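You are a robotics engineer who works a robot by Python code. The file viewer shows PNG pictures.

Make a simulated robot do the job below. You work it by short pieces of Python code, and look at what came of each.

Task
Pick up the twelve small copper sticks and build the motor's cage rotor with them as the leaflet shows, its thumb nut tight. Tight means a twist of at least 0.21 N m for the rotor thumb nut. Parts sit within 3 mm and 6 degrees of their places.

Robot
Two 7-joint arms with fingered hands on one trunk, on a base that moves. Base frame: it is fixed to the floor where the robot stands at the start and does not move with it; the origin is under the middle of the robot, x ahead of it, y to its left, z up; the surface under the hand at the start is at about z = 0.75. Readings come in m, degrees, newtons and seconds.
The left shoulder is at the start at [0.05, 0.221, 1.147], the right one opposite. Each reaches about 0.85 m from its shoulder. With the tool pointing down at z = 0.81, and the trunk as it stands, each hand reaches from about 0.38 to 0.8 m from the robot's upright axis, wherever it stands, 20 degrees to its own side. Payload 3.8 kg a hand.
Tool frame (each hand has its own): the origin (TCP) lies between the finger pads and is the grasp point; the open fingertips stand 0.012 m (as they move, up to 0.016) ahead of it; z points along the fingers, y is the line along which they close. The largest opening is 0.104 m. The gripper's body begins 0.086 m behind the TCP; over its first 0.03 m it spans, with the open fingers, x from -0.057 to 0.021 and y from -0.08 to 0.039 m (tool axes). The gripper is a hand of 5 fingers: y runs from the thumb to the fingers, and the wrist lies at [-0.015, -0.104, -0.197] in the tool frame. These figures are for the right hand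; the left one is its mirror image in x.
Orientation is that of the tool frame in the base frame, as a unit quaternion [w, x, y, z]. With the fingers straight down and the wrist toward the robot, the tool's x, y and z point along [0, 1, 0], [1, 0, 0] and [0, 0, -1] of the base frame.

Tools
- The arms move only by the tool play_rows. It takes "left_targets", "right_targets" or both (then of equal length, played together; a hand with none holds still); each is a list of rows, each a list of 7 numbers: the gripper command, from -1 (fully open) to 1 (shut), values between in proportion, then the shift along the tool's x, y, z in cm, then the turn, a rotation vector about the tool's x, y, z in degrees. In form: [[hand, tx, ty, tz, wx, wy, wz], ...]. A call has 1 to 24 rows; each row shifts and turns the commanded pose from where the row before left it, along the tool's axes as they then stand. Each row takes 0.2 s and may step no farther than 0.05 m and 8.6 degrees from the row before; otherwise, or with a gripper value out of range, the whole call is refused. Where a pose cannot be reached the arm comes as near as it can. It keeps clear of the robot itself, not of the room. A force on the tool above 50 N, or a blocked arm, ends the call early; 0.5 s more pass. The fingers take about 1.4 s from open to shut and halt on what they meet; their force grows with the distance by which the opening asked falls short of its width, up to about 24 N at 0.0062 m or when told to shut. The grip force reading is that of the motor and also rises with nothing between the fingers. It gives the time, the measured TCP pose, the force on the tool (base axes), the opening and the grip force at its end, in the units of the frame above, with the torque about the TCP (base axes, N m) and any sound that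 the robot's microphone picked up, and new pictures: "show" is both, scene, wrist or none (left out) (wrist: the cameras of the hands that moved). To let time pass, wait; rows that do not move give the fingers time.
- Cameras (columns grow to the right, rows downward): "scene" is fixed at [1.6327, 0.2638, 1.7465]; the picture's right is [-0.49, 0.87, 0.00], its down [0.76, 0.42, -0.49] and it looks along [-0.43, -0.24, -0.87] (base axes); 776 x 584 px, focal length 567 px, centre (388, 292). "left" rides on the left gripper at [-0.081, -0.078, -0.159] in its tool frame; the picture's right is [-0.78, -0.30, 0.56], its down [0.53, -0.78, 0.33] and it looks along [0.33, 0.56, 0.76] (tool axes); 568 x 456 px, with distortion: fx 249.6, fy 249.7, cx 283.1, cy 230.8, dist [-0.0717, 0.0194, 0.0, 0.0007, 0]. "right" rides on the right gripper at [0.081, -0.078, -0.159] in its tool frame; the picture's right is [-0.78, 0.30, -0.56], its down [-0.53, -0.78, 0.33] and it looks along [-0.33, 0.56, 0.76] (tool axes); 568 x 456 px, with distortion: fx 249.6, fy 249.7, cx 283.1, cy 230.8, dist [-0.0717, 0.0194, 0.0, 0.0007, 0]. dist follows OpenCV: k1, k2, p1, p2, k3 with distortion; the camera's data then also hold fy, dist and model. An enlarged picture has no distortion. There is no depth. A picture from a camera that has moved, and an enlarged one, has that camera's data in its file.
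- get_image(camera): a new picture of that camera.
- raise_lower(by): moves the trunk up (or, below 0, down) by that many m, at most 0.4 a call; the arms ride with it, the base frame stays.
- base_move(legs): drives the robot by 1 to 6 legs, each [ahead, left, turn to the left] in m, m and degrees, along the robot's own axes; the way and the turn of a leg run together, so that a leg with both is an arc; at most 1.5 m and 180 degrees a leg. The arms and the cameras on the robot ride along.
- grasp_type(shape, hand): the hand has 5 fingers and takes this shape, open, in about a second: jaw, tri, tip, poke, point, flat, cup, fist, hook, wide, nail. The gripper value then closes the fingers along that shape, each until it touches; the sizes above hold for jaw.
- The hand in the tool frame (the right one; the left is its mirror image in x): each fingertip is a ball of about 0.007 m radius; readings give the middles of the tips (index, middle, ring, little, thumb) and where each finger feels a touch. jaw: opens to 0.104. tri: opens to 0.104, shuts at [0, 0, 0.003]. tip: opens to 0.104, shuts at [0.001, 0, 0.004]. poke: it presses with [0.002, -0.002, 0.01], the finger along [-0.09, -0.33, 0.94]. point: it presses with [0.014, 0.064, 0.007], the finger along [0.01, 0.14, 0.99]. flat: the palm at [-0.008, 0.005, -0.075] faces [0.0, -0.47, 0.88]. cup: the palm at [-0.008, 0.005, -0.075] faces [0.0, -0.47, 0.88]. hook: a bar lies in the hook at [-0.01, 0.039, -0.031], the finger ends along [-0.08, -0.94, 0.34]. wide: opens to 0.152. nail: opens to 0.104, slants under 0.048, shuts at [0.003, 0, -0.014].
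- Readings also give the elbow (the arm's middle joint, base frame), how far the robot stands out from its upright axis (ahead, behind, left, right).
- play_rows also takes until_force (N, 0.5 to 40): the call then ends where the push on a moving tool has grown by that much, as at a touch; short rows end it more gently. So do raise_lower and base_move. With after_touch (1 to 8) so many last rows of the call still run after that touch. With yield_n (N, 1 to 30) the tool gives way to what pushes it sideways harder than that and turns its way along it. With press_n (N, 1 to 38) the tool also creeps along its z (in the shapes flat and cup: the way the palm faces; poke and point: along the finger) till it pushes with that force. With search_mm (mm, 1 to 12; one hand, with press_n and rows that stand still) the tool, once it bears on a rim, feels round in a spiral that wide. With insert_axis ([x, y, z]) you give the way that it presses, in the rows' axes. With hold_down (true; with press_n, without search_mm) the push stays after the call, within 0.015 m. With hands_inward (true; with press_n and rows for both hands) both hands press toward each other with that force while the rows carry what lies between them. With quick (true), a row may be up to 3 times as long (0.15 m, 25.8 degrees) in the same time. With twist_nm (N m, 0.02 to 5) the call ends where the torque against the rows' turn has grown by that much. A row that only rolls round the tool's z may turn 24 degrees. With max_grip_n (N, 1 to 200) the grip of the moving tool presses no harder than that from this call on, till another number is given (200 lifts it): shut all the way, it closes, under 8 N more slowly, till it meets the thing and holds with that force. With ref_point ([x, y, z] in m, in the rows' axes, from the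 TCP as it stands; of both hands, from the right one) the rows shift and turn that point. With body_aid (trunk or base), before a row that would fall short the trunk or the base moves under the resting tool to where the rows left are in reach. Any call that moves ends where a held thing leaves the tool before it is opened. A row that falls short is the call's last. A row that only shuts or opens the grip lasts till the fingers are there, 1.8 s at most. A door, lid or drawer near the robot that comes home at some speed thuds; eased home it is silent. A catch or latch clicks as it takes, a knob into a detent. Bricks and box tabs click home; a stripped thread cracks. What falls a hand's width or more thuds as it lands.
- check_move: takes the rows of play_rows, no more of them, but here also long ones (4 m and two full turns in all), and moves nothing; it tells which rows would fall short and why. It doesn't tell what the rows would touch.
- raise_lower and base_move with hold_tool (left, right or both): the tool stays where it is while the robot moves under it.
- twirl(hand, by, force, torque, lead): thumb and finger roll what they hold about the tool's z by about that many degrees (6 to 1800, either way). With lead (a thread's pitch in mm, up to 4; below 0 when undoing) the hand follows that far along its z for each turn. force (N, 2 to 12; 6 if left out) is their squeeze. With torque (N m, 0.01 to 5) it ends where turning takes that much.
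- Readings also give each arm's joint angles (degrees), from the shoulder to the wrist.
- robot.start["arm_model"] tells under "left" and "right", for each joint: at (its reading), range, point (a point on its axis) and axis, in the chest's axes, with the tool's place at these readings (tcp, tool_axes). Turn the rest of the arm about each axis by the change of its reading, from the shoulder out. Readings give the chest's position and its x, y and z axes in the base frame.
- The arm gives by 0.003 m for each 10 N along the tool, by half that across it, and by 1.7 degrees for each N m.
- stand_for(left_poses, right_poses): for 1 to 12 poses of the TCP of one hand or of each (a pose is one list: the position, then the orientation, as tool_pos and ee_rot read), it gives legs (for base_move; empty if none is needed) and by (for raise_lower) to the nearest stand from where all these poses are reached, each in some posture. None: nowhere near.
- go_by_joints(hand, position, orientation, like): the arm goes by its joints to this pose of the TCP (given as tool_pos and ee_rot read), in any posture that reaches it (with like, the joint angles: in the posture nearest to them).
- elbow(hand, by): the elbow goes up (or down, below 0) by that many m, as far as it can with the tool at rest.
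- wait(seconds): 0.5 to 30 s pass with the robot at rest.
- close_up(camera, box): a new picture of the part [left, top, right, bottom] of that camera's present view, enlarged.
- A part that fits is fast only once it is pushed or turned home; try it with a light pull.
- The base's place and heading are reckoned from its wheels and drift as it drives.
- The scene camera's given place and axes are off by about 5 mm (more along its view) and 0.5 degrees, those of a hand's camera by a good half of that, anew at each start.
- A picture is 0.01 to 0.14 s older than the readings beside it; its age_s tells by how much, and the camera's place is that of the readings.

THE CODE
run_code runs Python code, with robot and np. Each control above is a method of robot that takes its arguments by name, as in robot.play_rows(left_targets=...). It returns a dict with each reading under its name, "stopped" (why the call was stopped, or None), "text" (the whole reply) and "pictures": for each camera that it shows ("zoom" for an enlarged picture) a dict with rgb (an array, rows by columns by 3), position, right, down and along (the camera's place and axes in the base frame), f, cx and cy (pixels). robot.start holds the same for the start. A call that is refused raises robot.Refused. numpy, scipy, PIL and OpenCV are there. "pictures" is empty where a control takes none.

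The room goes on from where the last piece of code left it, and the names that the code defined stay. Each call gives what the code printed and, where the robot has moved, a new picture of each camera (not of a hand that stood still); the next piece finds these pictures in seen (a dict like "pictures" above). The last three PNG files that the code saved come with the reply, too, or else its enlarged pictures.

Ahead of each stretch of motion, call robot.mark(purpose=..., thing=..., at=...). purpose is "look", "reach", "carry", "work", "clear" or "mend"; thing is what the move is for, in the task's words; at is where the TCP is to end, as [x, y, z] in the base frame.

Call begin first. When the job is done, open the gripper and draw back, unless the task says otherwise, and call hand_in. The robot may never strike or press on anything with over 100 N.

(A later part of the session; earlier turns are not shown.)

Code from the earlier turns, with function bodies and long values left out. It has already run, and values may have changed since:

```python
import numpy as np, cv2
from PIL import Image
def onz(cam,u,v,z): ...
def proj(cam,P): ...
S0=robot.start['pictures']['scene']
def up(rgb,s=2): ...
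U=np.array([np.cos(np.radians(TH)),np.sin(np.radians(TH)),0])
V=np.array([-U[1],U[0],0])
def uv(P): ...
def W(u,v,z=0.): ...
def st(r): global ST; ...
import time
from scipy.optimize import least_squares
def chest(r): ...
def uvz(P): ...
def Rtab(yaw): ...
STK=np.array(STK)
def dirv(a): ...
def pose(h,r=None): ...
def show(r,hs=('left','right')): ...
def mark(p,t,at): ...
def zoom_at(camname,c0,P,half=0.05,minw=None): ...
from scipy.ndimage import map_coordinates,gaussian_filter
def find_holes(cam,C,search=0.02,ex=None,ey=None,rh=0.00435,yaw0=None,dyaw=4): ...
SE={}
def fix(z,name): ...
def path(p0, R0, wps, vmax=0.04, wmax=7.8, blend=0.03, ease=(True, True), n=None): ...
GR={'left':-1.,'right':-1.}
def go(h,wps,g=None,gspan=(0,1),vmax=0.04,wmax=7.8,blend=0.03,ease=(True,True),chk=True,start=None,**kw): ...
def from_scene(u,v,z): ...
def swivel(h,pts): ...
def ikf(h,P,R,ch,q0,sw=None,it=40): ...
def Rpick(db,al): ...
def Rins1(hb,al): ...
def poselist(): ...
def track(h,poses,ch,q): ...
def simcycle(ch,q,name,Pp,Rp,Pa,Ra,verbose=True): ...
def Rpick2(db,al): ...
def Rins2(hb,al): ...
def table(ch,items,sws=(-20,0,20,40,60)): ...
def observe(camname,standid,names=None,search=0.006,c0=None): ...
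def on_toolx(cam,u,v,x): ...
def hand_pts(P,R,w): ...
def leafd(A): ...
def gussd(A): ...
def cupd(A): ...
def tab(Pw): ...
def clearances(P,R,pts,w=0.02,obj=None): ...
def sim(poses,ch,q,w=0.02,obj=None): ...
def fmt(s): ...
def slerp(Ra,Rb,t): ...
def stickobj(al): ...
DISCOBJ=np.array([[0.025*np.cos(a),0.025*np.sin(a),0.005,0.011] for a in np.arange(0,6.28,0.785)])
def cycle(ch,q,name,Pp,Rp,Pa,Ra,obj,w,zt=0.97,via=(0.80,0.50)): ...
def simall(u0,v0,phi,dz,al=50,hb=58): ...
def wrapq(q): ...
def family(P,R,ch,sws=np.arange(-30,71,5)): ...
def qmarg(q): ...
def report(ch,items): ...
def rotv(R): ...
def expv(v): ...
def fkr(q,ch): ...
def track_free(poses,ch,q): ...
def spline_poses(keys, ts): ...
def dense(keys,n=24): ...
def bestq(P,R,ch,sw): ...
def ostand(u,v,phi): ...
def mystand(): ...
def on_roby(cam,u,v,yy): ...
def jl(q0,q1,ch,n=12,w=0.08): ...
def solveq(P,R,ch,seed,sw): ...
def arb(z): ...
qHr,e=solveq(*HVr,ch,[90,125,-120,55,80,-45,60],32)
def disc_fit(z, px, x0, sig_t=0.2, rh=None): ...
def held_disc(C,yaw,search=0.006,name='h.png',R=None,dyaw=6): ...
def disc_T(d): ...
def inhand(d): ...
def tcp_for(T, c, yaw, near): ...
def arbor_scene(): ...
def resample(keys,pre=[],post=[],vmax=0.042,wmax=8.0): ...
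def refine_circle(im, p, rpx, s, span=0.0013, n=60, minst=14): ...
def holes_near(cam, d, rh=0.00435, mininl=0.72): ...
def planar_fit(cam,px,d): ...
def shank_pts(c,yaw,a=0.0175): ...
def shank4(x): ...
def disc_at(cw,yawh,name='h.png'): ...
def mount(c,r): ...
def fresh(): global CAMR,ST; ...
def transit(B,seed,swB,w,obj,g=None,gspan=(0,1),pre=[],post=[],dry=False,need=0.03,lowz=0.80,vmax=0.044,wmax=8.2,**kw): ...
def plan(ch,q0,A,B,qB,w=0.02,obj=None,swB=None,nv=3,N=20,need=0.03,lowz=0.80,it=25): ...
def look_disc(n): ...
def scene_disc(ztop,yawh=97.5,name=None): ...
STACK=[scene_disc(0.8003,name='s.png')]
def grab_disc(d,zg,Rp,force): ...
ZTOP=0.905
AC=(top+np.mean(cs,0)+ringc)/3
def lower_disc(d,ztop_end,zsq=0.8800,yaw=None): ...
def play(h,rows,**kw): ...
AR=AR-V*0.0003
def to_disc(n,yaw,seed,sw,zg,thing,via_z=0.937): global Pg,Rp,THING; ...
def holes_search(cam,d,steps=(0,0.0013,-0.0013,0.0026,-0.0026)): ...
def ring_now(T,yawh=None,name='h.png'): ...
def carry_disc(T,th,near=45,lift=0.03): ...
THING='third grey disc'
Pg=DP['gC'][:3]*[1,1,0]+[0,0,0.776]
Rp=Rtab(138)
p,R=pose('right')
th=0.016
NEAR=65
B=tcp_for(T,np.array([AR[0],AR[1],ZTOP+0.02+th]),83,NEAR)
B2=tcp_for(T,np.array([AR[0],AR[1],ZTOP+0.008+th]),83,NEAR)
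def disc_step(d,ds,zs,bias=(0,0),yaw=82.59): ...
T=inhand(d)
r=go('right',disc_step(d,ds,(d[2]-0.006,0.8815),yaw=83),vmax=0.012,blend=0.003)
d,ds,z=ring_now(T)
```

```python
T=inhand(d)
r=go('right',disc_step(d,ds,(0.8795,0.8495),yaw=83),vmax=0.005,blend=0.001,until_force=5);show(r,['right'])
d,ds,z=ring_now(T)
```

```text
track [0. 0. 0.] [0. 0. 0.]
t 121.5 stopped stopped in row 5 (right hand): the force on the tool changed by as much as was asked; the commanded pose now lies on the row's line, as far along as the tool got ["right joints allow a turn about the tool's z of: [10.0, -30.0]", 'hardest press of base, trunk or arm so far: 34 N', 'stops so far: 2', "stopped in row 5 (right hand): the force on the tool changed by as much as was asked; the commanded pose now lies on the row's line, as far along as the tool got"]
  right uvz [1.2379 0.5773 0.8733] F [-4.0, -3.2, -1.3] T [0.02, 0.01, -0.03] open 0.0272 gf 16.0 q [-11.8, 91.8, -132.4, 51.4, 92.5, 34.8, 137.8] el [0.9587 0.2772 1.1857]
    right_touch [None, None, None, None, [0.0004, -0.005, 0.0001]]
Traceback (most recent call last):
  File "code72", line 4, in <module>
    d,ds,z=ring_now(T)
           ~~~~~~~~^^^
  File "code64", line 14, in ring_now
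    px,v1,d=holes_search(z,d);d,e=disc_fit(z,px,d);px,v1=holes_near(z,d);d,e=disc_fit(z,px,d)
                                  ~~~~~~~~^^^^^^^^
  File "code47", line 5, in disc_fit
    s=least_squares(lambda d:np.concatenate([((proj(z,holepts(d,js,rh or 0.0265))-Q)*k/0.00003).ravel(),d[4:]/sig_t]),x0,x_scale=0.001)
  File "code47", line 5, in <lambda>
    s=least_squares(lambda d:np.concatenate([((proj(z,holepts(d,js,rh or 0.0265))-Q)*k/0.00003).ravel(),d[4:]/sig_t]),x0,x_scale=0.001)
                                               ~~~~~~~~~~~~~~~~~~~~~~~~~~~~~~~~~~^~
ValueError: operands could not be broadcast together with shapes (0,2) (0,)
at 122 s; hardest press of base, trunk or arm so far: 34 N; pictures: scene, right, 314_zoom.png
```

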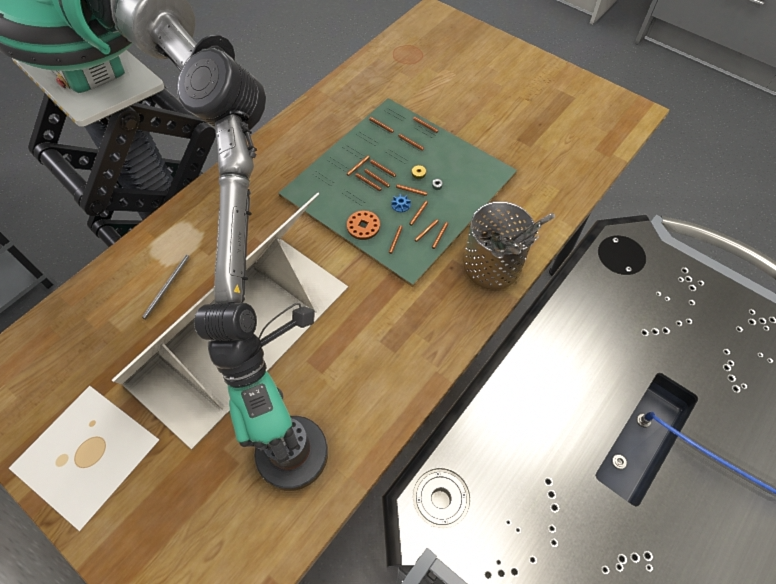

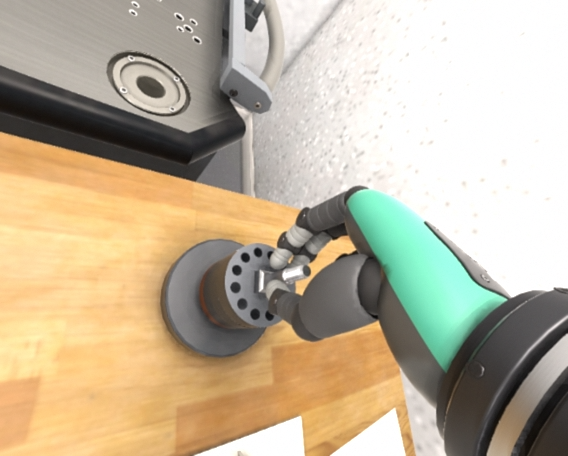

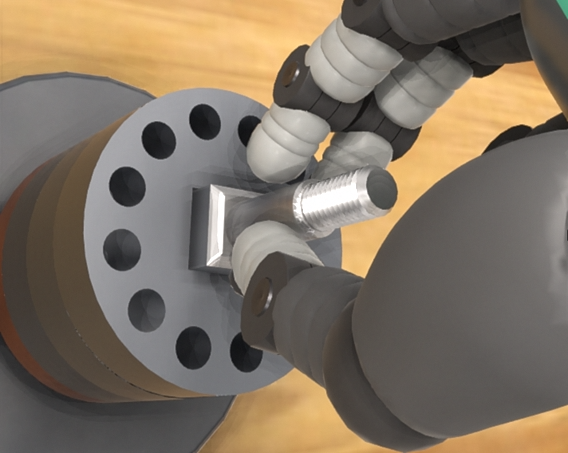

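```python
mark('clear',THING,arb(0.95))
r=play('right',[[0.1,0,0,0,0,0,0]]);p,R=pose('right')
r=go('right',[(np.array([p[0],p[1],0.95]),R)],g=-0.3,vmax=0.03);show(r,['right'])
z=fix(zoom_at('right',fix(CAMR,'right'),np.array([AR[0],AR[1],0.835]),0.055),'right');Image.fromarray(up(z['rgb'])).save('a.png')
f=find_holes(z,np.array([AR[0],AR[1],0.851]),0.004,yaw0=98);d=np.array([*f['c'],np.radians(f['yaw']),0,0]);px,v=holes_near(z,d);d,e=disc_fit(z,px,d);print(len(px),uvz(d[:3]),np.degrees(d[3:]))
ch=chest(ST);q0=np.array(ST['right_joint angles'])
def stick_o(i):
    u,v,a=STK[i];return from_scene(u,v,0.767),a+np.degrees(SE[-1][2])
for i,seed in ((2,[69,76,-110,88,36,-86,80]),(11,[65,58,-108,111,-4,-82,61])):
    c,a=stick_o(i);Ph=c-dirv(a)*0.026+[0,0,0.09];q1,e=solveq(Ph,Rpick(a,50),ch,seed,20);print(i,np.round(q1),e);jl(q0,q1,ch,10,0.05)
```

```text
track [ 1.0411  0.9876 -1.6101] [-0.0591 -0.144  -0.0207]
  track [ 1.9706  2.4596 -0.5102] [ 0.0502 -0.1303 -0.0128]
t 126.0 stopped None ["right joints allow a turn about the tool's z of: [10.0, -40.0]", 'hardest press of base, trunk or arm so far: 34 N', 'stops so far: 2']
  right uvz [1.24   0.5797 0.9511] F [0.4, 0.0, -0.2] T [-0.04, 0.01, 0.02] open 0.0676 gf 0.0 q [-23.6, 98.7, -128.6, 56.2, 92.6, 43.2, 140.0] el [0.9394 0.2839 1.2172]
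11 [1.2378 0.5789 0.8497] [97.233   0.0077 -0.0435]
2 [ 107.   93. -134.  100.   34.  -94.   68.] 2.505965310207405e-05
0.00 [1.1951 0.602  0.9541] off line 0.000 {'fore': 0.129, 'leaf': 0.108, 'cup': 0.338, 'low': 0.943}
0.10 [1.214  0.5725 0.8909] off line 0.072 {'fore': 0.072, 'leaf': 0.049, 'cup': 0.331, 'low': 0.879}
0.20 [1.2101 0.5384 0.8263] off line 0.141 {'fore': 0.015, 'leaf': 0.001, 'cup': 0.321, 'low': 0.814}
0.30 [1.1838 0.5051 0.7677] off line 0.197 {'fore': -0.026, 'leaf': 0.004, 'cup': 0.301, 'low': 0.753}
0.40 [1.1379 0.4771 0.721 ] off line 0.236 {'fore': -0.027, 'leaf': -0.011, 'cup': 0.276, 'low': 0.704}
0.50 [1.0766 0.4576 0.6905] off line 0.252 {'fore': -0.025, 'leaf': -0.023, 'cup': 0.257, 'low': 0.672}
0.60 [1.0041 0.4478 0.6794] off line 0.246 {'fore': -0.024, 'leaf': -0.03, 'cup': 0.231, 'low': 0.659}
0.70 [0.9252 0.4466 0.6898] off line 0.215 {'fore': 0.019, 'leaf': -0.002, 'cup': 0.201, 'low': 0.67}
0.80 [0.8455 0.4512 0.7233] off line 0.162 {'fore': 0.073, 'leaf': 0.074, 'cup': 0.143, 'low': 0.704}
0.90 [0.7718 0.4573 0.78  ] off line 0.089 {'fore': 0.107, 'leaf': 0.144, 'cup': 0.099, 'low': 0.763}
1.00 [0.7119 0.4597 0.857 ] off line 0.000 {'fore': 0.126, 'leaf': 0.175, 'cup': 0.088, 'low': 0.843}
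11 [ 102.   68. -136.  126.    9.  -84.   62.] 4.768874020355853e-06
0.00 [1.1951 0.602  0.9541] off line 0.000 {'fore': 0.129, 'leaf': 0.108, 'cup': 0.338, 'low': 0.943}
0.10 [1.23   0.5277 0.8583] off line 0.125 {'fore': 0.041, 'leaf': 0.017, 'cup': 0.35, 'low': 0.844}
0.20 [1.223  0.4463 0.7664] off line 0.234 {'fore': -0.026, 'leaf': -0.024, 'cup': 0.359, 'low': 0.747}
0.30 [1.181  0.3699 0.6904] off line 0.314 {'fore': -0.025, 'leaf': -0.042, 'cup': 0.358, 'low': 0.666}
0.40 [1.1133 0.3077 0.6359] off line 0.362 {'fore': -0.025, 'leaf': -0.05, 'cup': 0.346, 'low': 0.606}
0.50 [1.0269 0.2643 0.6038] off line 0.375 {'fore': -0.012, 'leaf': -0.038, 'cup': 0.333, 'low': 0.572}
0.60 [0.9257 0.2394 0.5945] off line 0.358 {'fore': 0.039, 'leaf': -0.009, 'cup': 0.323, 'low': 0.562}
0.70 [0.8129 0.2284 0.611 ] off line 0.311 {'fore': 0.113, 'leaf': 0.09, 'cup': 0.315, 'low': 0.581}
0.80 [0.6949 0.2243 0.6586] off line 0.234 {'fore': 0.13, 'leaf': 0.179, 'cup': 0.312, 'low': 0.633}
0.90 [0.5842 0.2195 0.7414] off line 0.129 {'fore': 0.155, 'leaf': 0.263, 'cup': 0.317, 'low': 0.721}
1.00 [0.4974 0.2084 0.857 ] off line 0.000 {'fore': 0.184, 'leaf': 0.355, 'cup': 0.33, 'low': 0.843}
at 126 s; hardest press of base, trunk or arm so far: 34 N; pictures: scene, right, a.png
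```

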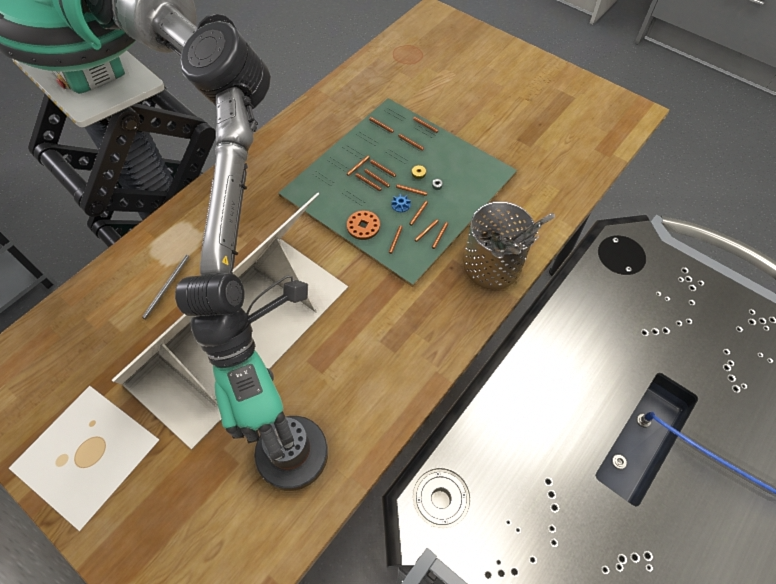

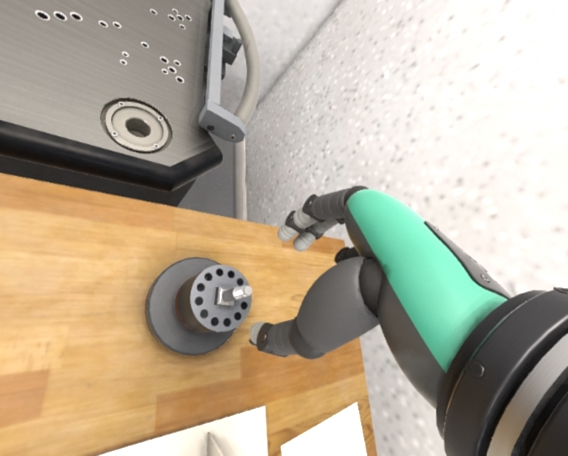

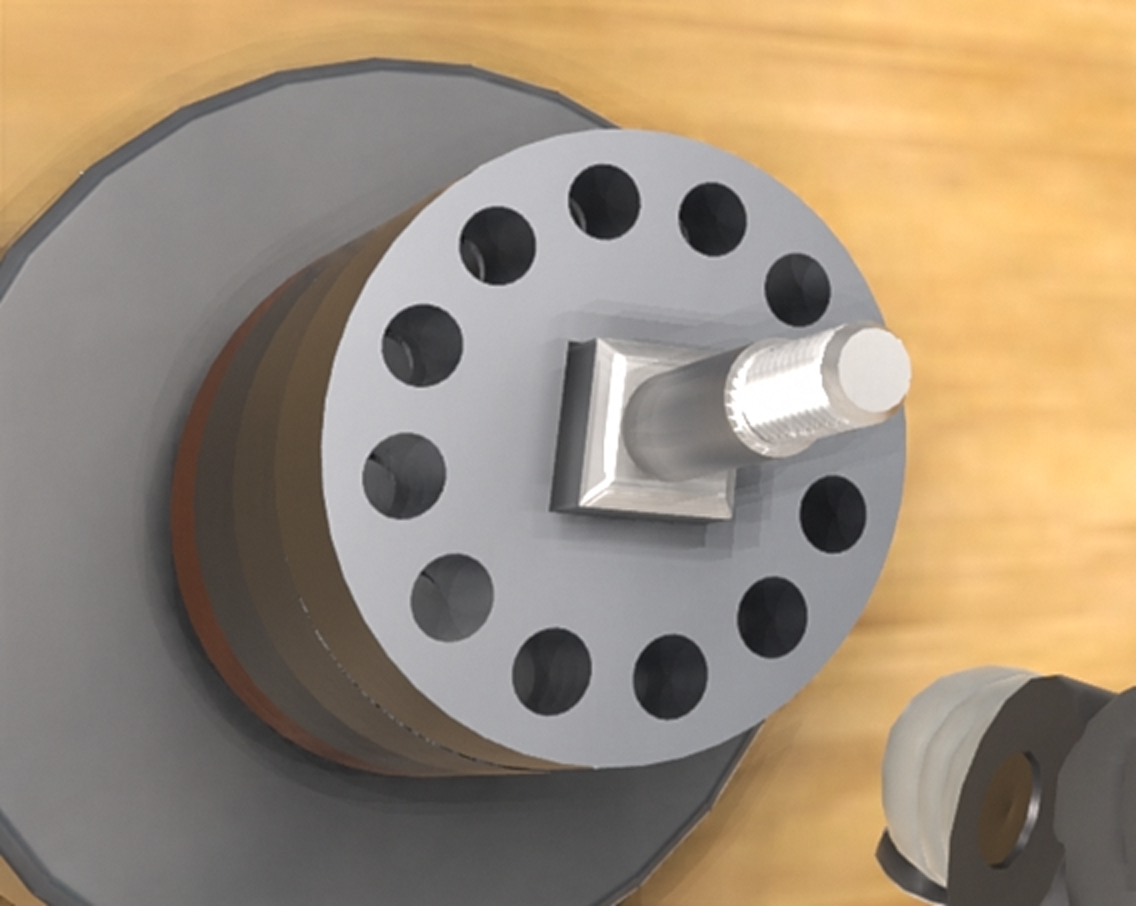

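```python
def plan2(ch,q0,A,B,qB,K0,w=0.03,obj=None,swB=25,N=22,need=0.03,lowz=0.82,it=30,x0=None):
    nv=len(K0);ts=np.arange(1,N+1)/N
    def keys(x): return [A]+[(P+x[6*i:6*i+3]*0.05,expv(x[6*i+3:6*i+6]*0.15)@R) for i,(P,R) in enumerate(K0)]+[B]
    def res(x):
        ps=spline_poses(keys(x),ts);o=track_free(ps,ch,q0);e=[];pp=A;qq=np.array(q0);vs=[]
        for k,((P,R),(q,er,pts)) in enumerate(zip(ps,o)):
            c=clearances(P,R,pts,w,obj);m=qmarg(q);m[3]=min(144-q[3],q[3]-22);a=tab(P)[0]
            lz=lowz if a[0]<1.05 else max(lowz,np.interp(a[0],[1.05,1.11],[lowz,0.915]))
            e+=[np.maximum(9-m,0)*0.5,[er*300,max(need+0.005-c['fore'],0)*300,max(need-c['leaf'],0)*300,max(need+0.005-c['cup'],0)*300,max(lz-c['low'],0)*150 if k<N-1 else 0]]
            v=np.concatenate([(P-pp[0])/0.045,np.degrees(rotv(R@pp[1].T))/9,(q-qq)/20]);vs.append(v);pp=(P,R);qq=q
        vs=np.array(vs);e+=[vs.ravel()*0.55,np.diff(vs,axis=0).ravel()*1.2,[(swivel('right',o[-1][2])-swB)*0.12],(o[-1][0]-qB)[4:]*0.05]
        return np.concatenate(e)
    s=least_squares(res,np.zeros(6*nv) if x0 is None else x0,jac='2-point',max_nfev=it,x_scale=1.0,ftol=3e-3)
    return keys(s.x),s.cost
A=pose('right');rng=np.random.default_rng(0);out=[];t0=time.time()
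for i,seed in ((2,[69,76,-110,88,36,-86,80]),(11,[65,58,-108,111,-4,-82,61])):
    c,a=stick_o(i);B=(c-dirv(a)*0.026+[0,0,0.05],Rpick(a,50));qB,e=solveq(*B,ch,seed,25)
    for yaws in ((80,105,130),(90,130,140),(60,70,80)):
        K0=[(from_scene(*p),slerp(Rtab(y),B[1],f)) for p,y,f in zip([(1.03,0.56,0.95),(0.87,0.52,0.94),(0.76,0.44,0.90)],yaws,(0,0.1,0.45))]
        k,cst=plan2(ch,q0,A,B,qB,K0);ps,_=path(*A,resample(k),0.044,8.2,0.015);s=sim(ps,ch,q0,0.03);out.append((i,k,s))
        print(i,yaws,round(cst,1),len(ps),fmt(s),np.round([tab(x[0])[0] for x in k[1:-1]],2).tolist(),round(time.time()-t0))
```

```text
2 (80, 105, 130) 13.4 19 q[-17  80  -9  95  26 -94  66] sw  13 err0.000 marg 10(j2) dq 27 fore0.077 leaf0.047 cup0.069 [[1.02, 0.59, 0.92], [0.89, 0.53, 0.93], [0.84, 0.53, 0.9]] 6
2 (90, 130, 140) 3.3 15 q[ 17  87 -49  95  33 -91  72] sw  24 err0.000 marg 22(j2) dq 16 fore0.061 leaf0.036 cup0.048 [[1.07, 0.62, 0.91], [0.96, 0.6, 0.89], [0.84, 0.56, 0.89]] 23
2 (60, 70, 80) 4.3 17 q[  6  86 -37  95  32 -91  72] sw  23 err0.000 marg  9(j2) dq 14 fore0.083 leaf0.029 cup0.093 [[1.03, 0.58, 0.91], [0.88, 0.54, 0.94], [0.79, 0.46, 0.89]] 41
11 (80, 105, 130) 165.2 30 q[   1   53  -27  120  163   79 -155] sw -28 err0.000 marg  1(j5) dq 16 fore0.055 leaf0.031 cup0.076 [[0.99, 0.66, 1.05], [0.76, 0.63, 1.12], [0.57, 0.46, 0.99]] 48
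11 (90, 130, 140) 162.7 25 q[   1   53  -27  120  163   79 -155] sw -28 err0.000 marg  1(j5) dq 17 fore0.073 leaf0.027 cup0.116 [[1.01, 0.58, 0.96], [0.79, 0.51, 1.02], [0.62, 0.36, 0.97]] 58
11 (60, 70, 80) 173.2 30 q[   0   52  -26  120  162   78 -156] sw -29 err0.000 marg  1(j5) dq 21 fore0.049 leaf0.029 cup0.041 [[1.04, 0.59, 0.98], [0.84, 0.63, 1.02], [0.62, 0.56, 1.04]] 64
at 126 s; hardest press of base, trunk or arm so far: 34 N; pictures: none, as the robot has not moved
```

```python
i,k,s=out[1];c,a=stick_o(2);B=k[-1];qP=s['q']
def insq(hb,z,al=50,sw=22): 
    P=np.array([AR[0],AR[1],z]);return (P,Rins1(hb,al)),solveq(P,Rins1(hb,al),ch,[100,128,-115,60,45,-80,160],sw)
HV,(qH,e)=insq(60,0.94);print(np.round(qH),e)
def guess(A,B,nv=3):
    K=[]
    for t in np.arange(1,nv+1)/(nv+1):
        P=(1-t)*A[0]+t*B[0];a=tab(P)[0]
        vm=np.interp(a[0],[0.5,0.8,1.0,1.2],[0.0,0.48,0.57,0.58])
        if a[1]<vm: P=P+V*(vm-a[1])
        P[2]=max(P[2],np.interp(a[0],[0.5,0.8,1.0],[0.84,0.9,0.93]));K.append((P,slerp(A[1],B[1],t)))
    return K
for q_ in (qP,np.array([80,87,-112,95,33,-91,72.])):
    q_=ikf('right',*B,ch,q_,None)[0]
    k2,cst=plan2(ch,q_,B,HV,qH,guess(B,HV),0.015,stickobj(50),swB=22,lowz=0.80);ps,_=path(*B,resample(k2),0.044,8.2,0.015);s2=sim(ps,ch,q_,0.015,stickobj(50));print(round(cst,1),len(ps),fmt(s2),np.round([tab(x[0])[0] for x in k2[1:-1]],2).tolist())
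```

```text
[  92.  132. -112.   63.   49.  -77.  160.] 8.010010965433316e-05
5.8 24 q[  88  131 -113   63   53  -75  162] sw  27 err0.000 marg  9(j2) dq  6 fore0.075 leaf0.081 cup0.081 [[0.76, 0.52, 1.07], [0.92, 0.59, 1.16], [1.07, 0.62, 1.12]]
5.1 22 q[  96  133 -110   63   45  -79  158] sw  16 err0.000 marg 14(j2) dq  6 fore0.034 leaf0.052 cup0.039 [[0.8, 0.52, 0.82], [0.94, 0.57, 0.87], [1.07, 0.61, 1.05]]
at 126 s; hardest press of base, trunk or arm so far: 34 N; pictures: none, as the robot has not moved
```

```python
def plan2(ch,q0,A,B,qB,K0,w=0.03,obj=None,swB=25,N=20,need=0.03,lowz=0.82,it=30,wq1=0.02,wsw=0.08,wl=2.0):
    nv=len(K0);ts=np.arange(1,N+1)/N
    def keys(x): return [A]+[(P+x[6*i:6*i+3]*0.05,expv(x[6*i+3:6*i+6]*0.15)@R) for i,(P,R) in enumerate(K0)]+[B]
    def res(x):
        ps=spline_poses(keys(x),ts);o=track_free(ps,ch,q0);e=[];pp=A;qq=np.array(q0);vs=[]
        for k,((P,R),(q,er,pts)) in enumerate(zip(ps,o)):
            c=clearances(P,R,pts,w,obj);m=qmarg(q);m[3]=min(144-q[3],q[3]-22);a=tab(P)[0]
            lz=lowz if a[0]<1.05 else max(lowz,np.interp(a[0],[1.05,1.11],[lowz,LOWARB]))
            e+=[np.maximum(9-m,0)*0.5,[er*300,max(need+0.005-c['fore'],0)*300,max(need-c['leaf'],0)*300,max(need+0.005-c['cup'],0)*300,max(lz-c['low'],0)*150 if k<N-1 else 0]]
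            v=np.concatenate([(P-pp[0])/0.045*wl,np.degrees(rotv(R@pp[1].T))/9*wl*0.7,(q-qq)/15]);vs.append(v);pp=(P,R);qq=q
        vs=np.array(vs);e+=[vs.ravel()*0.55,np.diff(vs,axis=0).ravel()*1.2,[(swivel('right',o[-1][2])-swB)*wsw,(o[-1][0]-qB)[0]*wq1],(o[-1][0]-qB)[4:]*0.02]
        return np.concatenate(e)
    s=least_squares(res,np.zeros(6*nv),jac='2-point',max_nfev=it,x_scale=1.0,ftol=2e-3)
    return keys(s.x),s.cost
LOWARB=0.915
A=pose('right');qB=np.array([75,85,-108,95,35,-88,75.])
k1,cst=plan2(ch,q0,A,B,qB,k[1:-1],swB=30,wq1=0.03,wl=1.2);ps,_=path(*A,resample(k1),0.044,8.2,0.015);s=sim(ps,ch,q0,0.03);print(round(cst,1),len(ps),fmt(s),np.round([tab(x[0])[0] for x in k1[1:-1]],2).tolist());print(np.round(s['Q']).astype(int))
LOWARB=0.87
k2,cst=plan2(ch,s['q'],B,HV,qH,guess(B,HV),0.015,stickobj(50),swB=22,lowz=0.80);ps,_=path(*B,resample(k2),0.044,8.2,0.015);s2=sim(ps,ch,s['q'],0.015,stickobj(50));print(round(cst,1),len(ps),fmt(s2),np.round([tab(x[0])[0] for x in k2[1:-1]],2).tolist())
```

```text
6.3 15 q[ 33  87 -66  95  34 -90  73] sw  25 err0.000 marg 22(j2) dq 19 fore0.055 leaf0.031 cup0.046 [[1.07, 0.62, 0.91], [0.96, 0.59, 0.9], [0.84, 0.57, 0.88]]
[[ -23  102 -123   58   87   39  137]
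 [ -23  107 -113   62   78   31  134]
 [ -25  111 -103   66   71   25  131]
 [ -24  115  -97   70   68   20  123]
 [ -19  118  -94   75   69   16  111]
 [ -10  121  -93   80   71   11   96]
 [   3  124  -92   84   72    4   80]
 [  22  125  -92   89   65   -9   70]
 [  32  124  -90   93   53  -21   72]
 [  34  121  -85   97   46  -34   76]
 [  33  116  -80  100   42  -48   78]
 [  32  109  -74  101   40  -62   78]
 [  32   99  -69  100   38  -76   76]
 [  32   91  -67   97   36  -86   74]
 [  33   87  -66   95   34  -90   73]]
12.0 22 q[  82  129 -115   63   60  -72  164] sw  35 err0.000 marg  8(j7) dq  7 fore0.073 leaf0.047 cup0.089 [[0.81, 0.5, 0.96], [0.94, 0.53, 1.02], [1.08, 0.57, 0.99]]
at 126 s; hardest press of base, trunk or arm so far: 34 N; pictures: none, as the robot has not moved
```

```python
mark('reach','copper stick 1',B[0]-[0,0,0.046])
r=st(robot.grasp_type(shape='tip',hand='right'));GR['right']=-1;fresh();print(r['right_fingertips'],r['right_opening'])
r=go('right',resample(k1),g=0.6,gspan=(0.2,0.9),vmax=0.04,wmax=7.5,blend=0.015);show(r,['right']);print(r['right_fingertips'],(pose('right')[0]-B[0])*1000)
STACK.append(scene_disc(0.851,97.2,name='s.png'))
```

```text
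[[0.0013, 0.0579, 0.0018], [-0.0098, -0.0026, -0.0448], [-0.0255, -0.0064, -0.0546], [-0.0375, -0.0075, -0.0616], [0.0006, -0.0583, 0.0014]] 0.0907
  track [ 1.0573  0.0245 -1.2556] [0.0418 0.1608 0.1445]
t 130.9 stopped None ["right joints allow a turn about the tool's z of: [40.0, -140.0]", 'hardest press of base, trunk or arm so far: 34 N', 'stops so far: 2']
  right uvz [0.7501 0.4526 0.8176] F [0.5, 0.4, 0.1] T [0.02, 0.04, -0.01] open 0.0207 gf 0.1 q [25.3, 87.5, -57.5, 95.5, 33.9, -90.6, 72.7] el [0.9103 0.2879 1.1623]
[[0.0007, 0.0162, 0.0042], [-0.0098, -0.0041, -0.0472], [-0.0255, -0.0064, -0.0546], [-0.0368, -0.0078, -0.0602], [0.0003, -0.0192, 0.003]] [-1.3776 -2.4249  0.5674]
scene disc 12 e 0.10 yaw 82.14 from axis [-0.1803  0.2155] free z 0.8523
at 131 s; hardest press of base, trunk or arm so far: 34 N; pictures: scene, right, s.png
```

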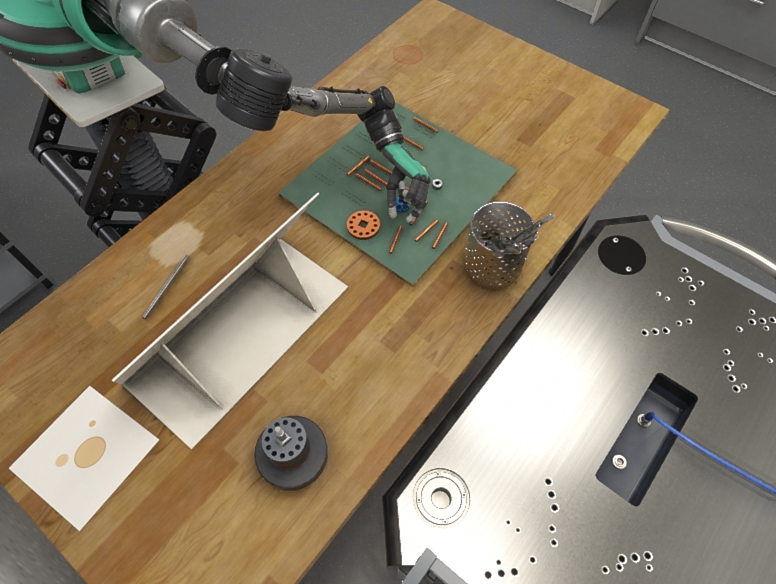

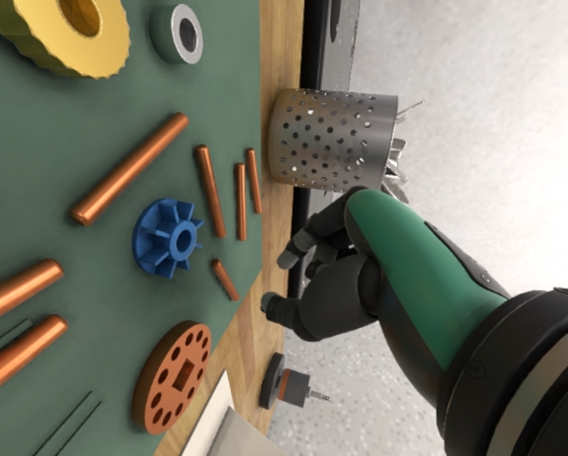

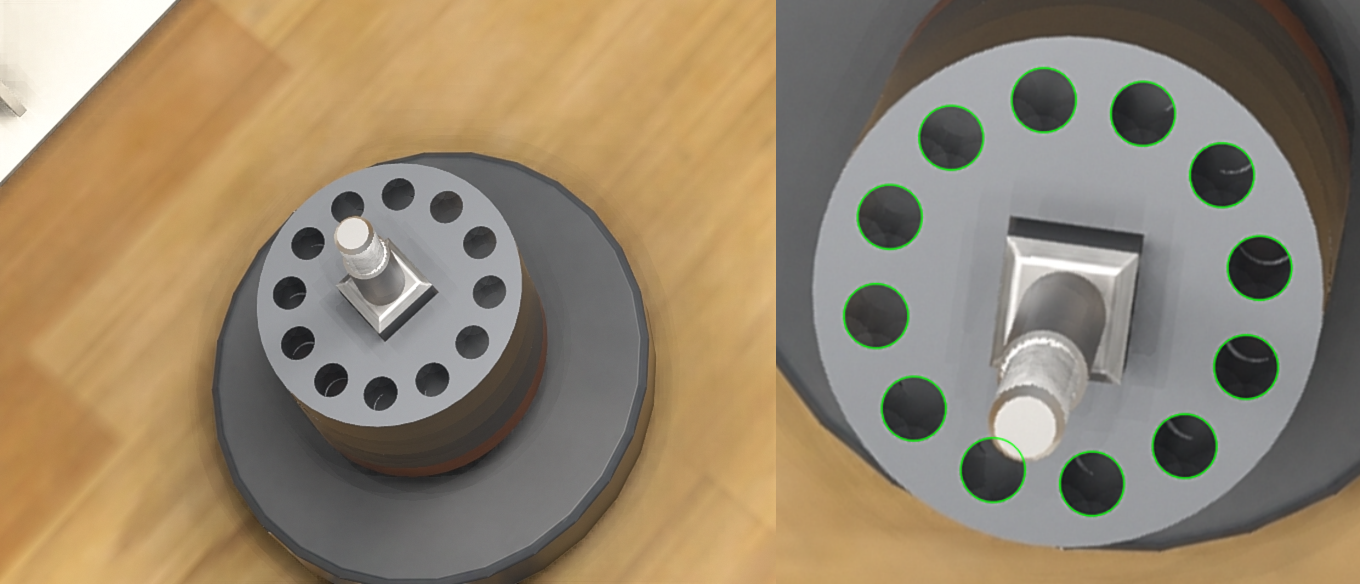

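```python
from scipy.spatial import ConvexHull
SL,SR,SC=0.072,0.0039,0.0012
def sframe(d):
    d=d/np.linalg.norm(d);a=np.cross(d,[0.3,0.5,0.81]);a/=np.linalg.norm(a);return d,a,np.cross(d,a)
def smodel(n=48):
    an=np.linspace(0,2*np.pi,n,endpoint=False);M=[]
    for e in (-1,1):
        for dl,dr in ((0,1),(0.35,0.35),(1,0)):
            M+=[[e,dl,dr,t] for t in an]
    return np.array(M)
SM=smodel()
def spts(c,d,M,L=None,r=None,ch_=None):
    L=L or SL;r=r or SR;ch_=ch_ or SC;d,a,b=sframe(d)
    ax_=M[:,0]*(L/2-M[:,1]*ch_);rad=r-M[:,2]*ch_
    return c+np.outer(ax_,d)+np.outer(rad*np.cos(M[:,3]),a)+np.outer(rad*np.sin(M[:,3]),b)
def copper(rgb):
    f=rgb.astype(np.float32);return (f[...,0]-f[...,1])/(f[...,0]+f[...,1]+20)
def stick_edges(cam,c,d,rng_,cache={}):
    key=id(cam['rgb'])
    if cache.get('k')!=key: cache.update(k=key,keep=cam['rgb'],I=gaussian_filter(cam['rgb'].astype(np.float32),(0.7,0.7,0)))
    I=cache['I'];q=proj(cam,spts(c,d,SM));hv=ConvexHull(q).vertices;pxm=cam['f']/np.linalg.norm(c-cam['position']);S=[]
    step=max(2.0,0.0006*pxm);acc=0
    for i0,i1 in zip(hv,np.roll(hv,-1)):
        e=q[i1]-q[i0];l=np.linalg.norm(e)
        if l<1e-6: continue
        nrm=np.array([e[1],-e[0]])/l
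        if SM[i0,0]!=SM[i1,0]:
            for t in np.linspace(0.02,0.98,max(4,int(l/(step*2)))): S.append((i0,i1,t,nrm))
        else:
            acc+=l
            if acc>=step: acc=0;S.append((i0,i1,0.5,nrm))
    i0=np.array([s[0] for s in S]);i1=np.array([s[1] for s in S]);t=np.array([s[2] for s in S]);N=np.array([s[3] for s in S])
    X=spts(c,d,SM);p=proj(cam,X[i0]*(1-t[:,None])+X[i1]*t[:,None])
    R_=rng_*pxm+1.5;ins=max(2.0,0.0006*pxm);ss=np.arange(-R_-ins,R_+ins,0.33)
    XY=p[:,None,:]+ss[None,:,None]*N[:,None,:];pr=np.stack([map_coordinates(I[...,k],[XY[...,1],XY[...,0]],order=1,mode='nearest') for k in range(3)],-1)
    rg_=pr[...,0]-pr[...,1];cp=copper(pr);g=np.linalg.norm(np.gradient(pr,axis=1),axis=2)*0.35+np.clip(-np.gradient(rg_,axis=1),0,None)*1.5;k_=int(ins/0.33);out=[]
    H,Wd=I.shape[:2]
    for j in range(len(p)):
        if not(3<p[j,0]<Wd-4 and 3<p[j,1]<H-4): continue
        cin,cout=cp[j,:-2*k_],cp[j,2*k_:];gj=g[j,k_:-k_]*((cin>0.075)&(cout<cin*0.6))
        if gj.max()<0.8: continue
        k=gj.argmax()+k_;a,b=max(k-4,0),k+5;w=np.clip(g[j,a:b]-0.5*g[j,k],0,None);out.append((j,(w*ss[a:b]).sum()/w.sum()))
    if not out: return None
    js=np.array([o[0] for o in out]);off=np.array([o[1] for o in out])
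    return dict(cam=cam,i0=i0[js],i1=i1[js],t=t[js],N=N[js],E=p[js]+off[:,None]*N[js],pxm=pxm,n=len(p))
def fit_stick(cams,c,d,prior=None,ranges=(0.003,0.0015,0.0008,0.0005),dims=False,shift=None):
    # cams: corrected cameras; shift: index of a camera whose place may be off by a 3-vector (prior 0.8 mm)
    d=d/np.linalg.norm(d);dm=np.array([SL,SR]);sh=np.zeros(3)
    for rg_ in ranges:
        Es=[stick_edges(dict(cm,position=cm['position']+(sh if k==shift else 0)),c,d,rg_) for k,cm in enumerate(cams)];_,a,b=sframe(d)
        def un(x): 
            dn=d+a*x[3]/0.036+b*x[4]/0.036;return c+x[:3],dn/np.linalg.norm(dn),dm+(x[5:7] if dims else 0),sh+(x[7:10] if shift is not None else 0)
        def res(x):
            cc,dd_,dms,s_=un(x);X=spts(cc,dd_,SM,*dms);e=[]
            for k,E in enumerate(Es):
                if E is None: continue
                q=proj(cams[k],X[E['i0']]*(1-E['t'][:,None])+X[E['i1']]*E['t'][:,None]-(s_ if k==shift else 0));e.append(((q-E['E'])*E['N']).sum(1)/E['pxm']/0.0001)
            return np.concatenate(e) if e else np.zeros(1)
        sc_=max(rg_/0.0001/4,1.2)
        def tot(x):
            e=res(x);e=np.sign(e)*sc_*np.sqrt(np.log1p((e/sc_)**2))*0.5;cc,dd_,dms,s_=un(x)
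            return np.concatenate([e,x/0.01,s_/0.0008,prior(cc,dd_) if prior else []])
        s=least_squares(tot,np.zeros(10),x_scale=0.001,max_nfev=25);e=res(s.x);c,d,dm2,sh=un(s.x)
    return dict(c=c,d=d,dims=dm2,sh=sh,n=[0 if E is None else len(E['E']) for E in Es],med=np.median(abs(e))*0.1,E=Es)
def draw_stick(cam,c,d,E=None,s=2,crop=True):
    img=up(cam['rgb'],s).copy();q=proj(cam,spts(c,d,SM));h=q[ConvexHull(q).vertices]
    cv2.polylines(img,[np.round(((h+0.5)*s-0.5)*16).astype(np.int32)],True,(0,255,0),1,cv2.LINE_AA,4)
    if E is not None:
        for e in E['E']: cv2.circle(img,(int((e[0]+.5)*s),int((e[1]+.5)*s)),1,(0,80,255),-1)
    return img
def side(*ims,h=800): return np.hstack([cv2.resize(i,(int(i.shape[1]*h/i.shape[0]),h),interpolation=cv2.INTER_AREA) for i in ims])
def views(c,half=0.045,halfw=None):
    zs=fix(zoom_at('scene',fix(S0,'scene'),c,half),'scene');zw=zoom_at('right',fix(CAMR,'right'),c,halfw or half);return zs,(None if zw is None else fix(zw,'right'))
flat=lambda c,d:np.array([d[2]/0.001])
for i in (3,4,2):
    c,a=stick_o(i);zs,zw=views(c)
    f=fit_stick([zs,zw],c,dirv(a),flat,dims=True,shift=1);print(i,uvz(f['c']),(f['c']-c)*1000,np.degrees(np.arctan2(f['d']@V,f['d']@U)),f['dims']*1000,f['sh']*1000,f['n'],f['med'])
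    Image.fromarray(side(draw_stick(zs,f['c'],f['d'],f['E'][0]),draw_stick(zw,f['c']-f['sh'],f['d'],f['E'][1]),h=700)).save('st%d.png'%i)
```

```text
3 [0.6827 0.4423 0.7663] [-10.6784 -18.206   -0.6544] 4.0629261394819975 [72.   3.9] [-0.  0.  0.] [0, 0] 0.0
4 [0.6426 0.4082 0.7693] [-5.8911 -3.156   2.3039] 107.3940677672108 [72.5673  3.7816] [-0.2712  0.4552  0.0396] [6, 117] 0.02092911525183425
2 [0.7745 0.4723 0.7702] [0.2676 9.0977 3.1964] 16.130434277140115 [72.   3.9] [ 0. -0. -0.] [0, 0] 0.0
at 131 s; hardest press of base, trunk or arm so far: 34 N; pictures: st3.png, st4.png, st2.png
```

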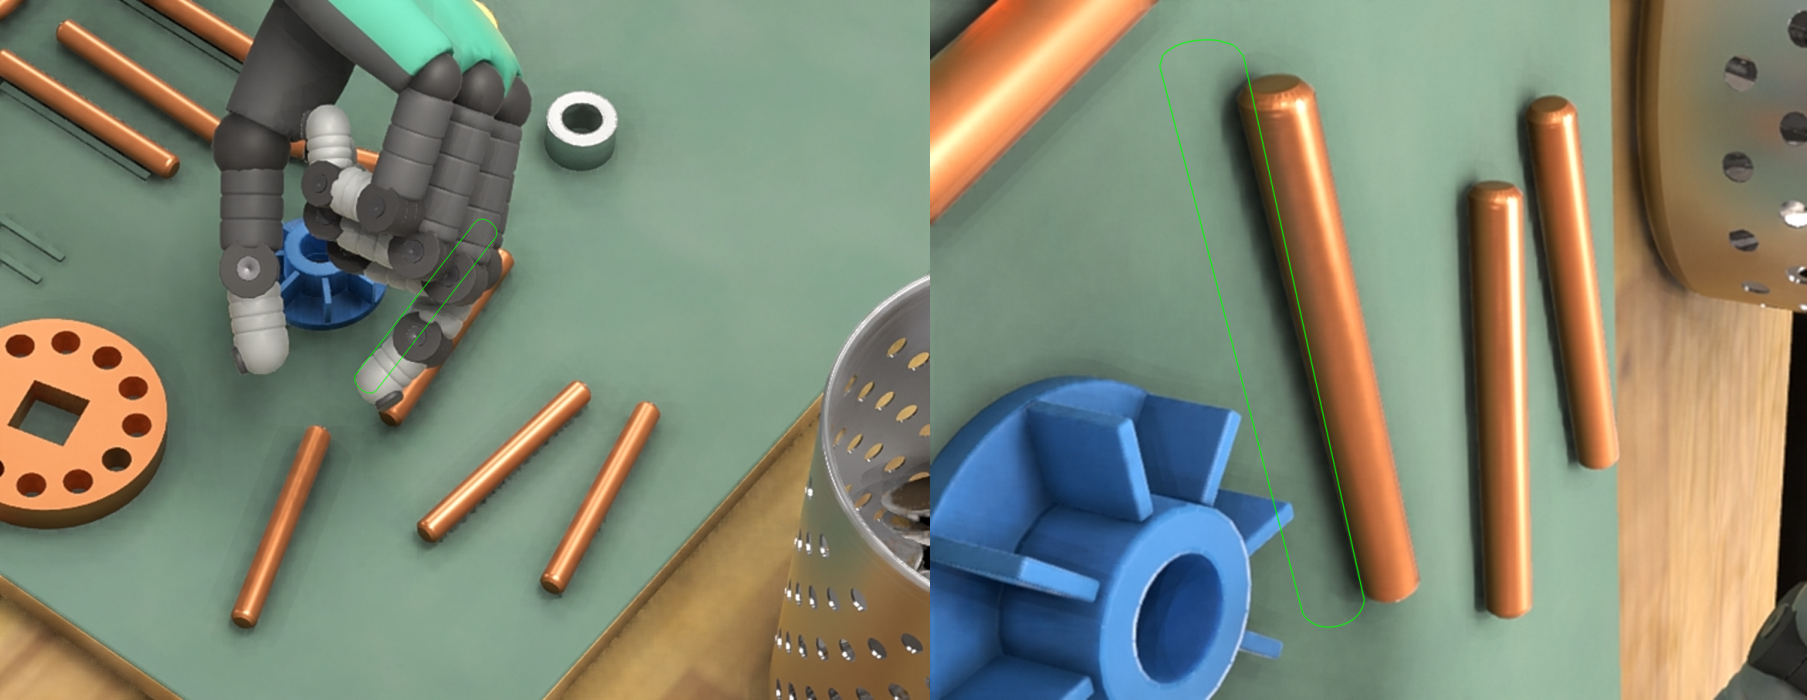

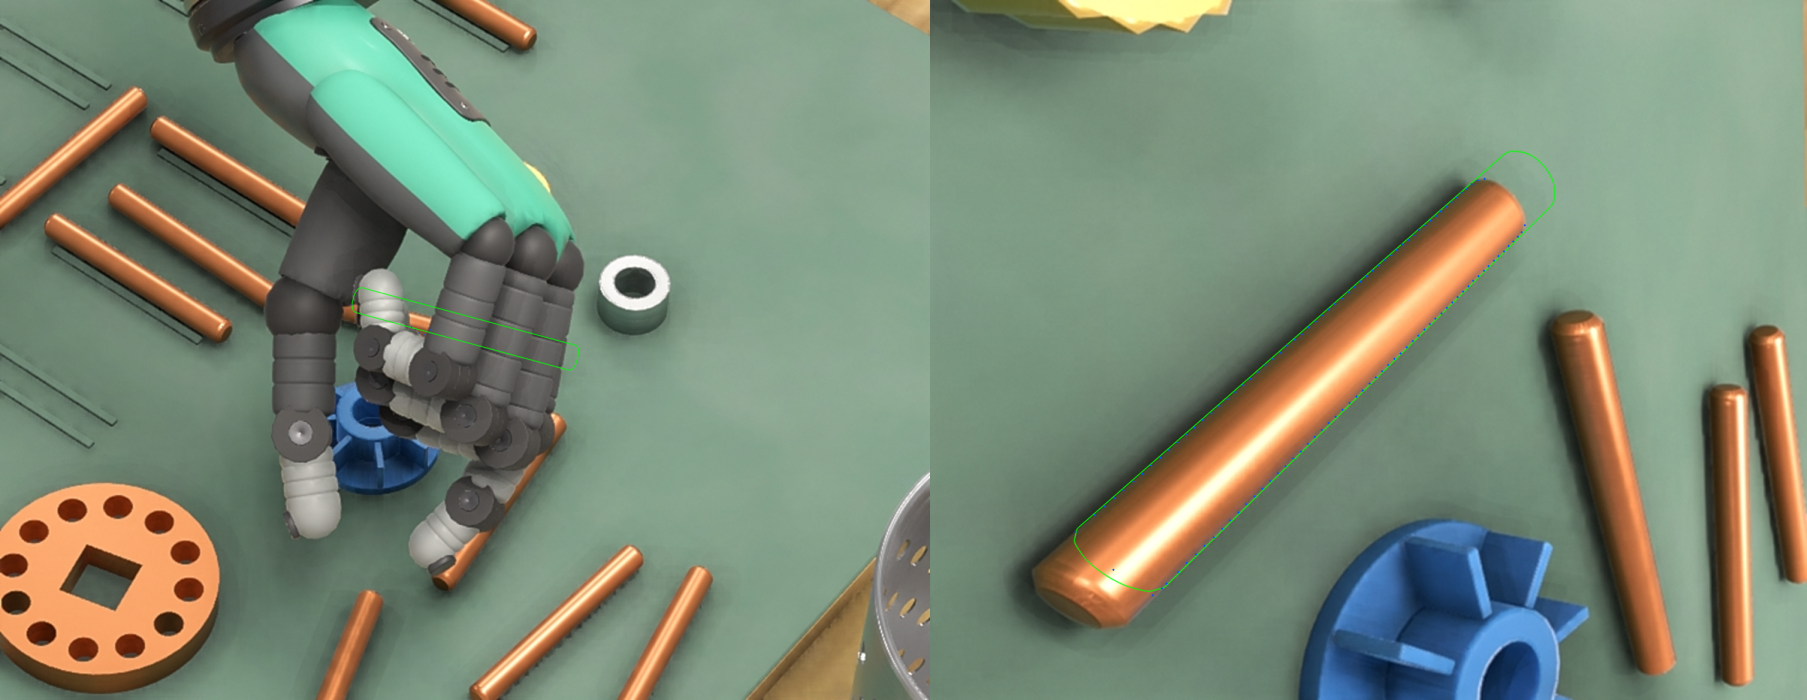

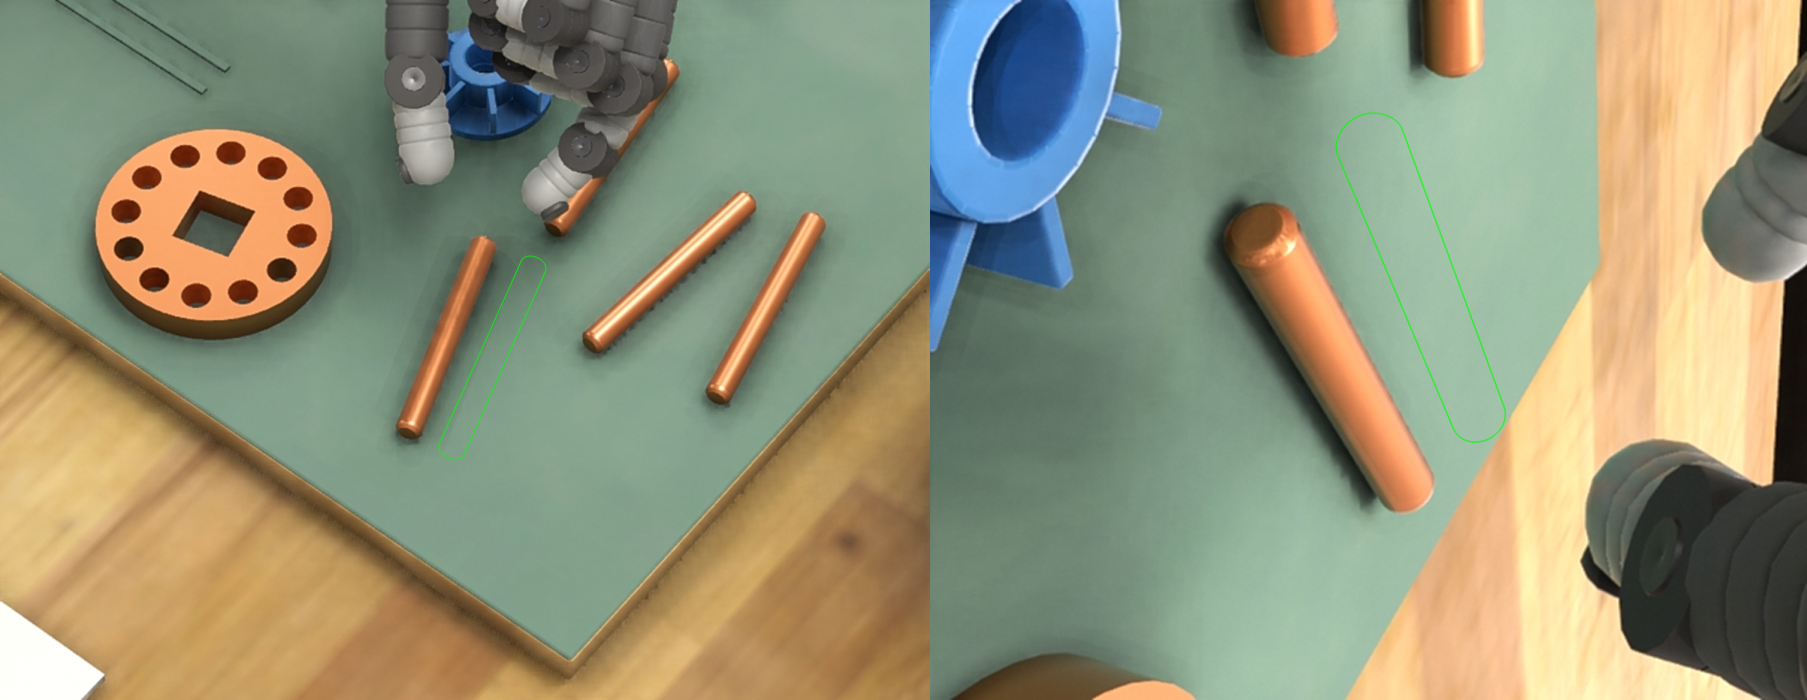

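```python
Sf=fix(S0,'scene');ZS_=0.7672
def remap(u,v,z0,z1): return onz(Sf,*proj(S0,W(u,v,z0))[0],z1)
SP=[]
for u,v,a in STK:
    e=[remap(u+s*0.036*np.cos(np.radians(a)),v+s*0.036*np.sin(np.radians(a)),0.764,ZS_) for s in(-1,1)]
    SP.append([(e[0]+e[1])/2,(e[1]-e[0])/np.linalg.norm(e[1]-e[0])])
bear=lambda d:np.degrees(np.arctan2(d@V,d@U))
for i in (1,0,4,2):
    c,d_=SP[i];zs,zw=views(c)
    f=fit_stick([zs,zw],c,d_,flat,dims=True,shift=1);print(i,uvz(f['c']),(f['c']-c)*1000,bear(f['d']),f['dims']*1000,f['sh']*1000,f['n'],f['med'])
    Image.fromarray(side(draw_stick(zs,f['c'],f['d'],f['E'][0]),draw_stick(zw,f['c']-f['sh'],f['d'],f['E'][1]),h=700)).save('st%d.png'%i)
```

```text
1 [0.7162 0.4947 0.7664] [-0.146  -0.3634 -0.8014] -5.754134811584795 [71.8099  3.8758] [-0.036  -0.4246  0.2245] [108, 133] 0.03112433956159822
0 [0.7098 0.5249 0.7663] [-0.214  -0.2099 -0.9051] 10.49687446558598 [71.7308  3.8799] [ 0.0041 -0.3677  0.1617] [105, 118] 0.035201235123581885
4 [0.6451 0.406  0.7663] [-0.8087  1.5551 -0.9259] 107.39213209241349 [71.1839  3.9066] [-0.6235  1.3894 -0.0728] [16, 151] 0.028964483892509958
2 [0.7747 0.4557 0.7664] [ 0.0518 -0.2141 -0.7517] 18.174867371945545 [71.7936  3.8499] [ 0.022  -0.6071  0.257 ] [104, 87] 0.03247707441433073
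at 131 s; hardest press of base, trunk or arm so far: 34 N; pictures: st0.png, st4.png, st2.png
```

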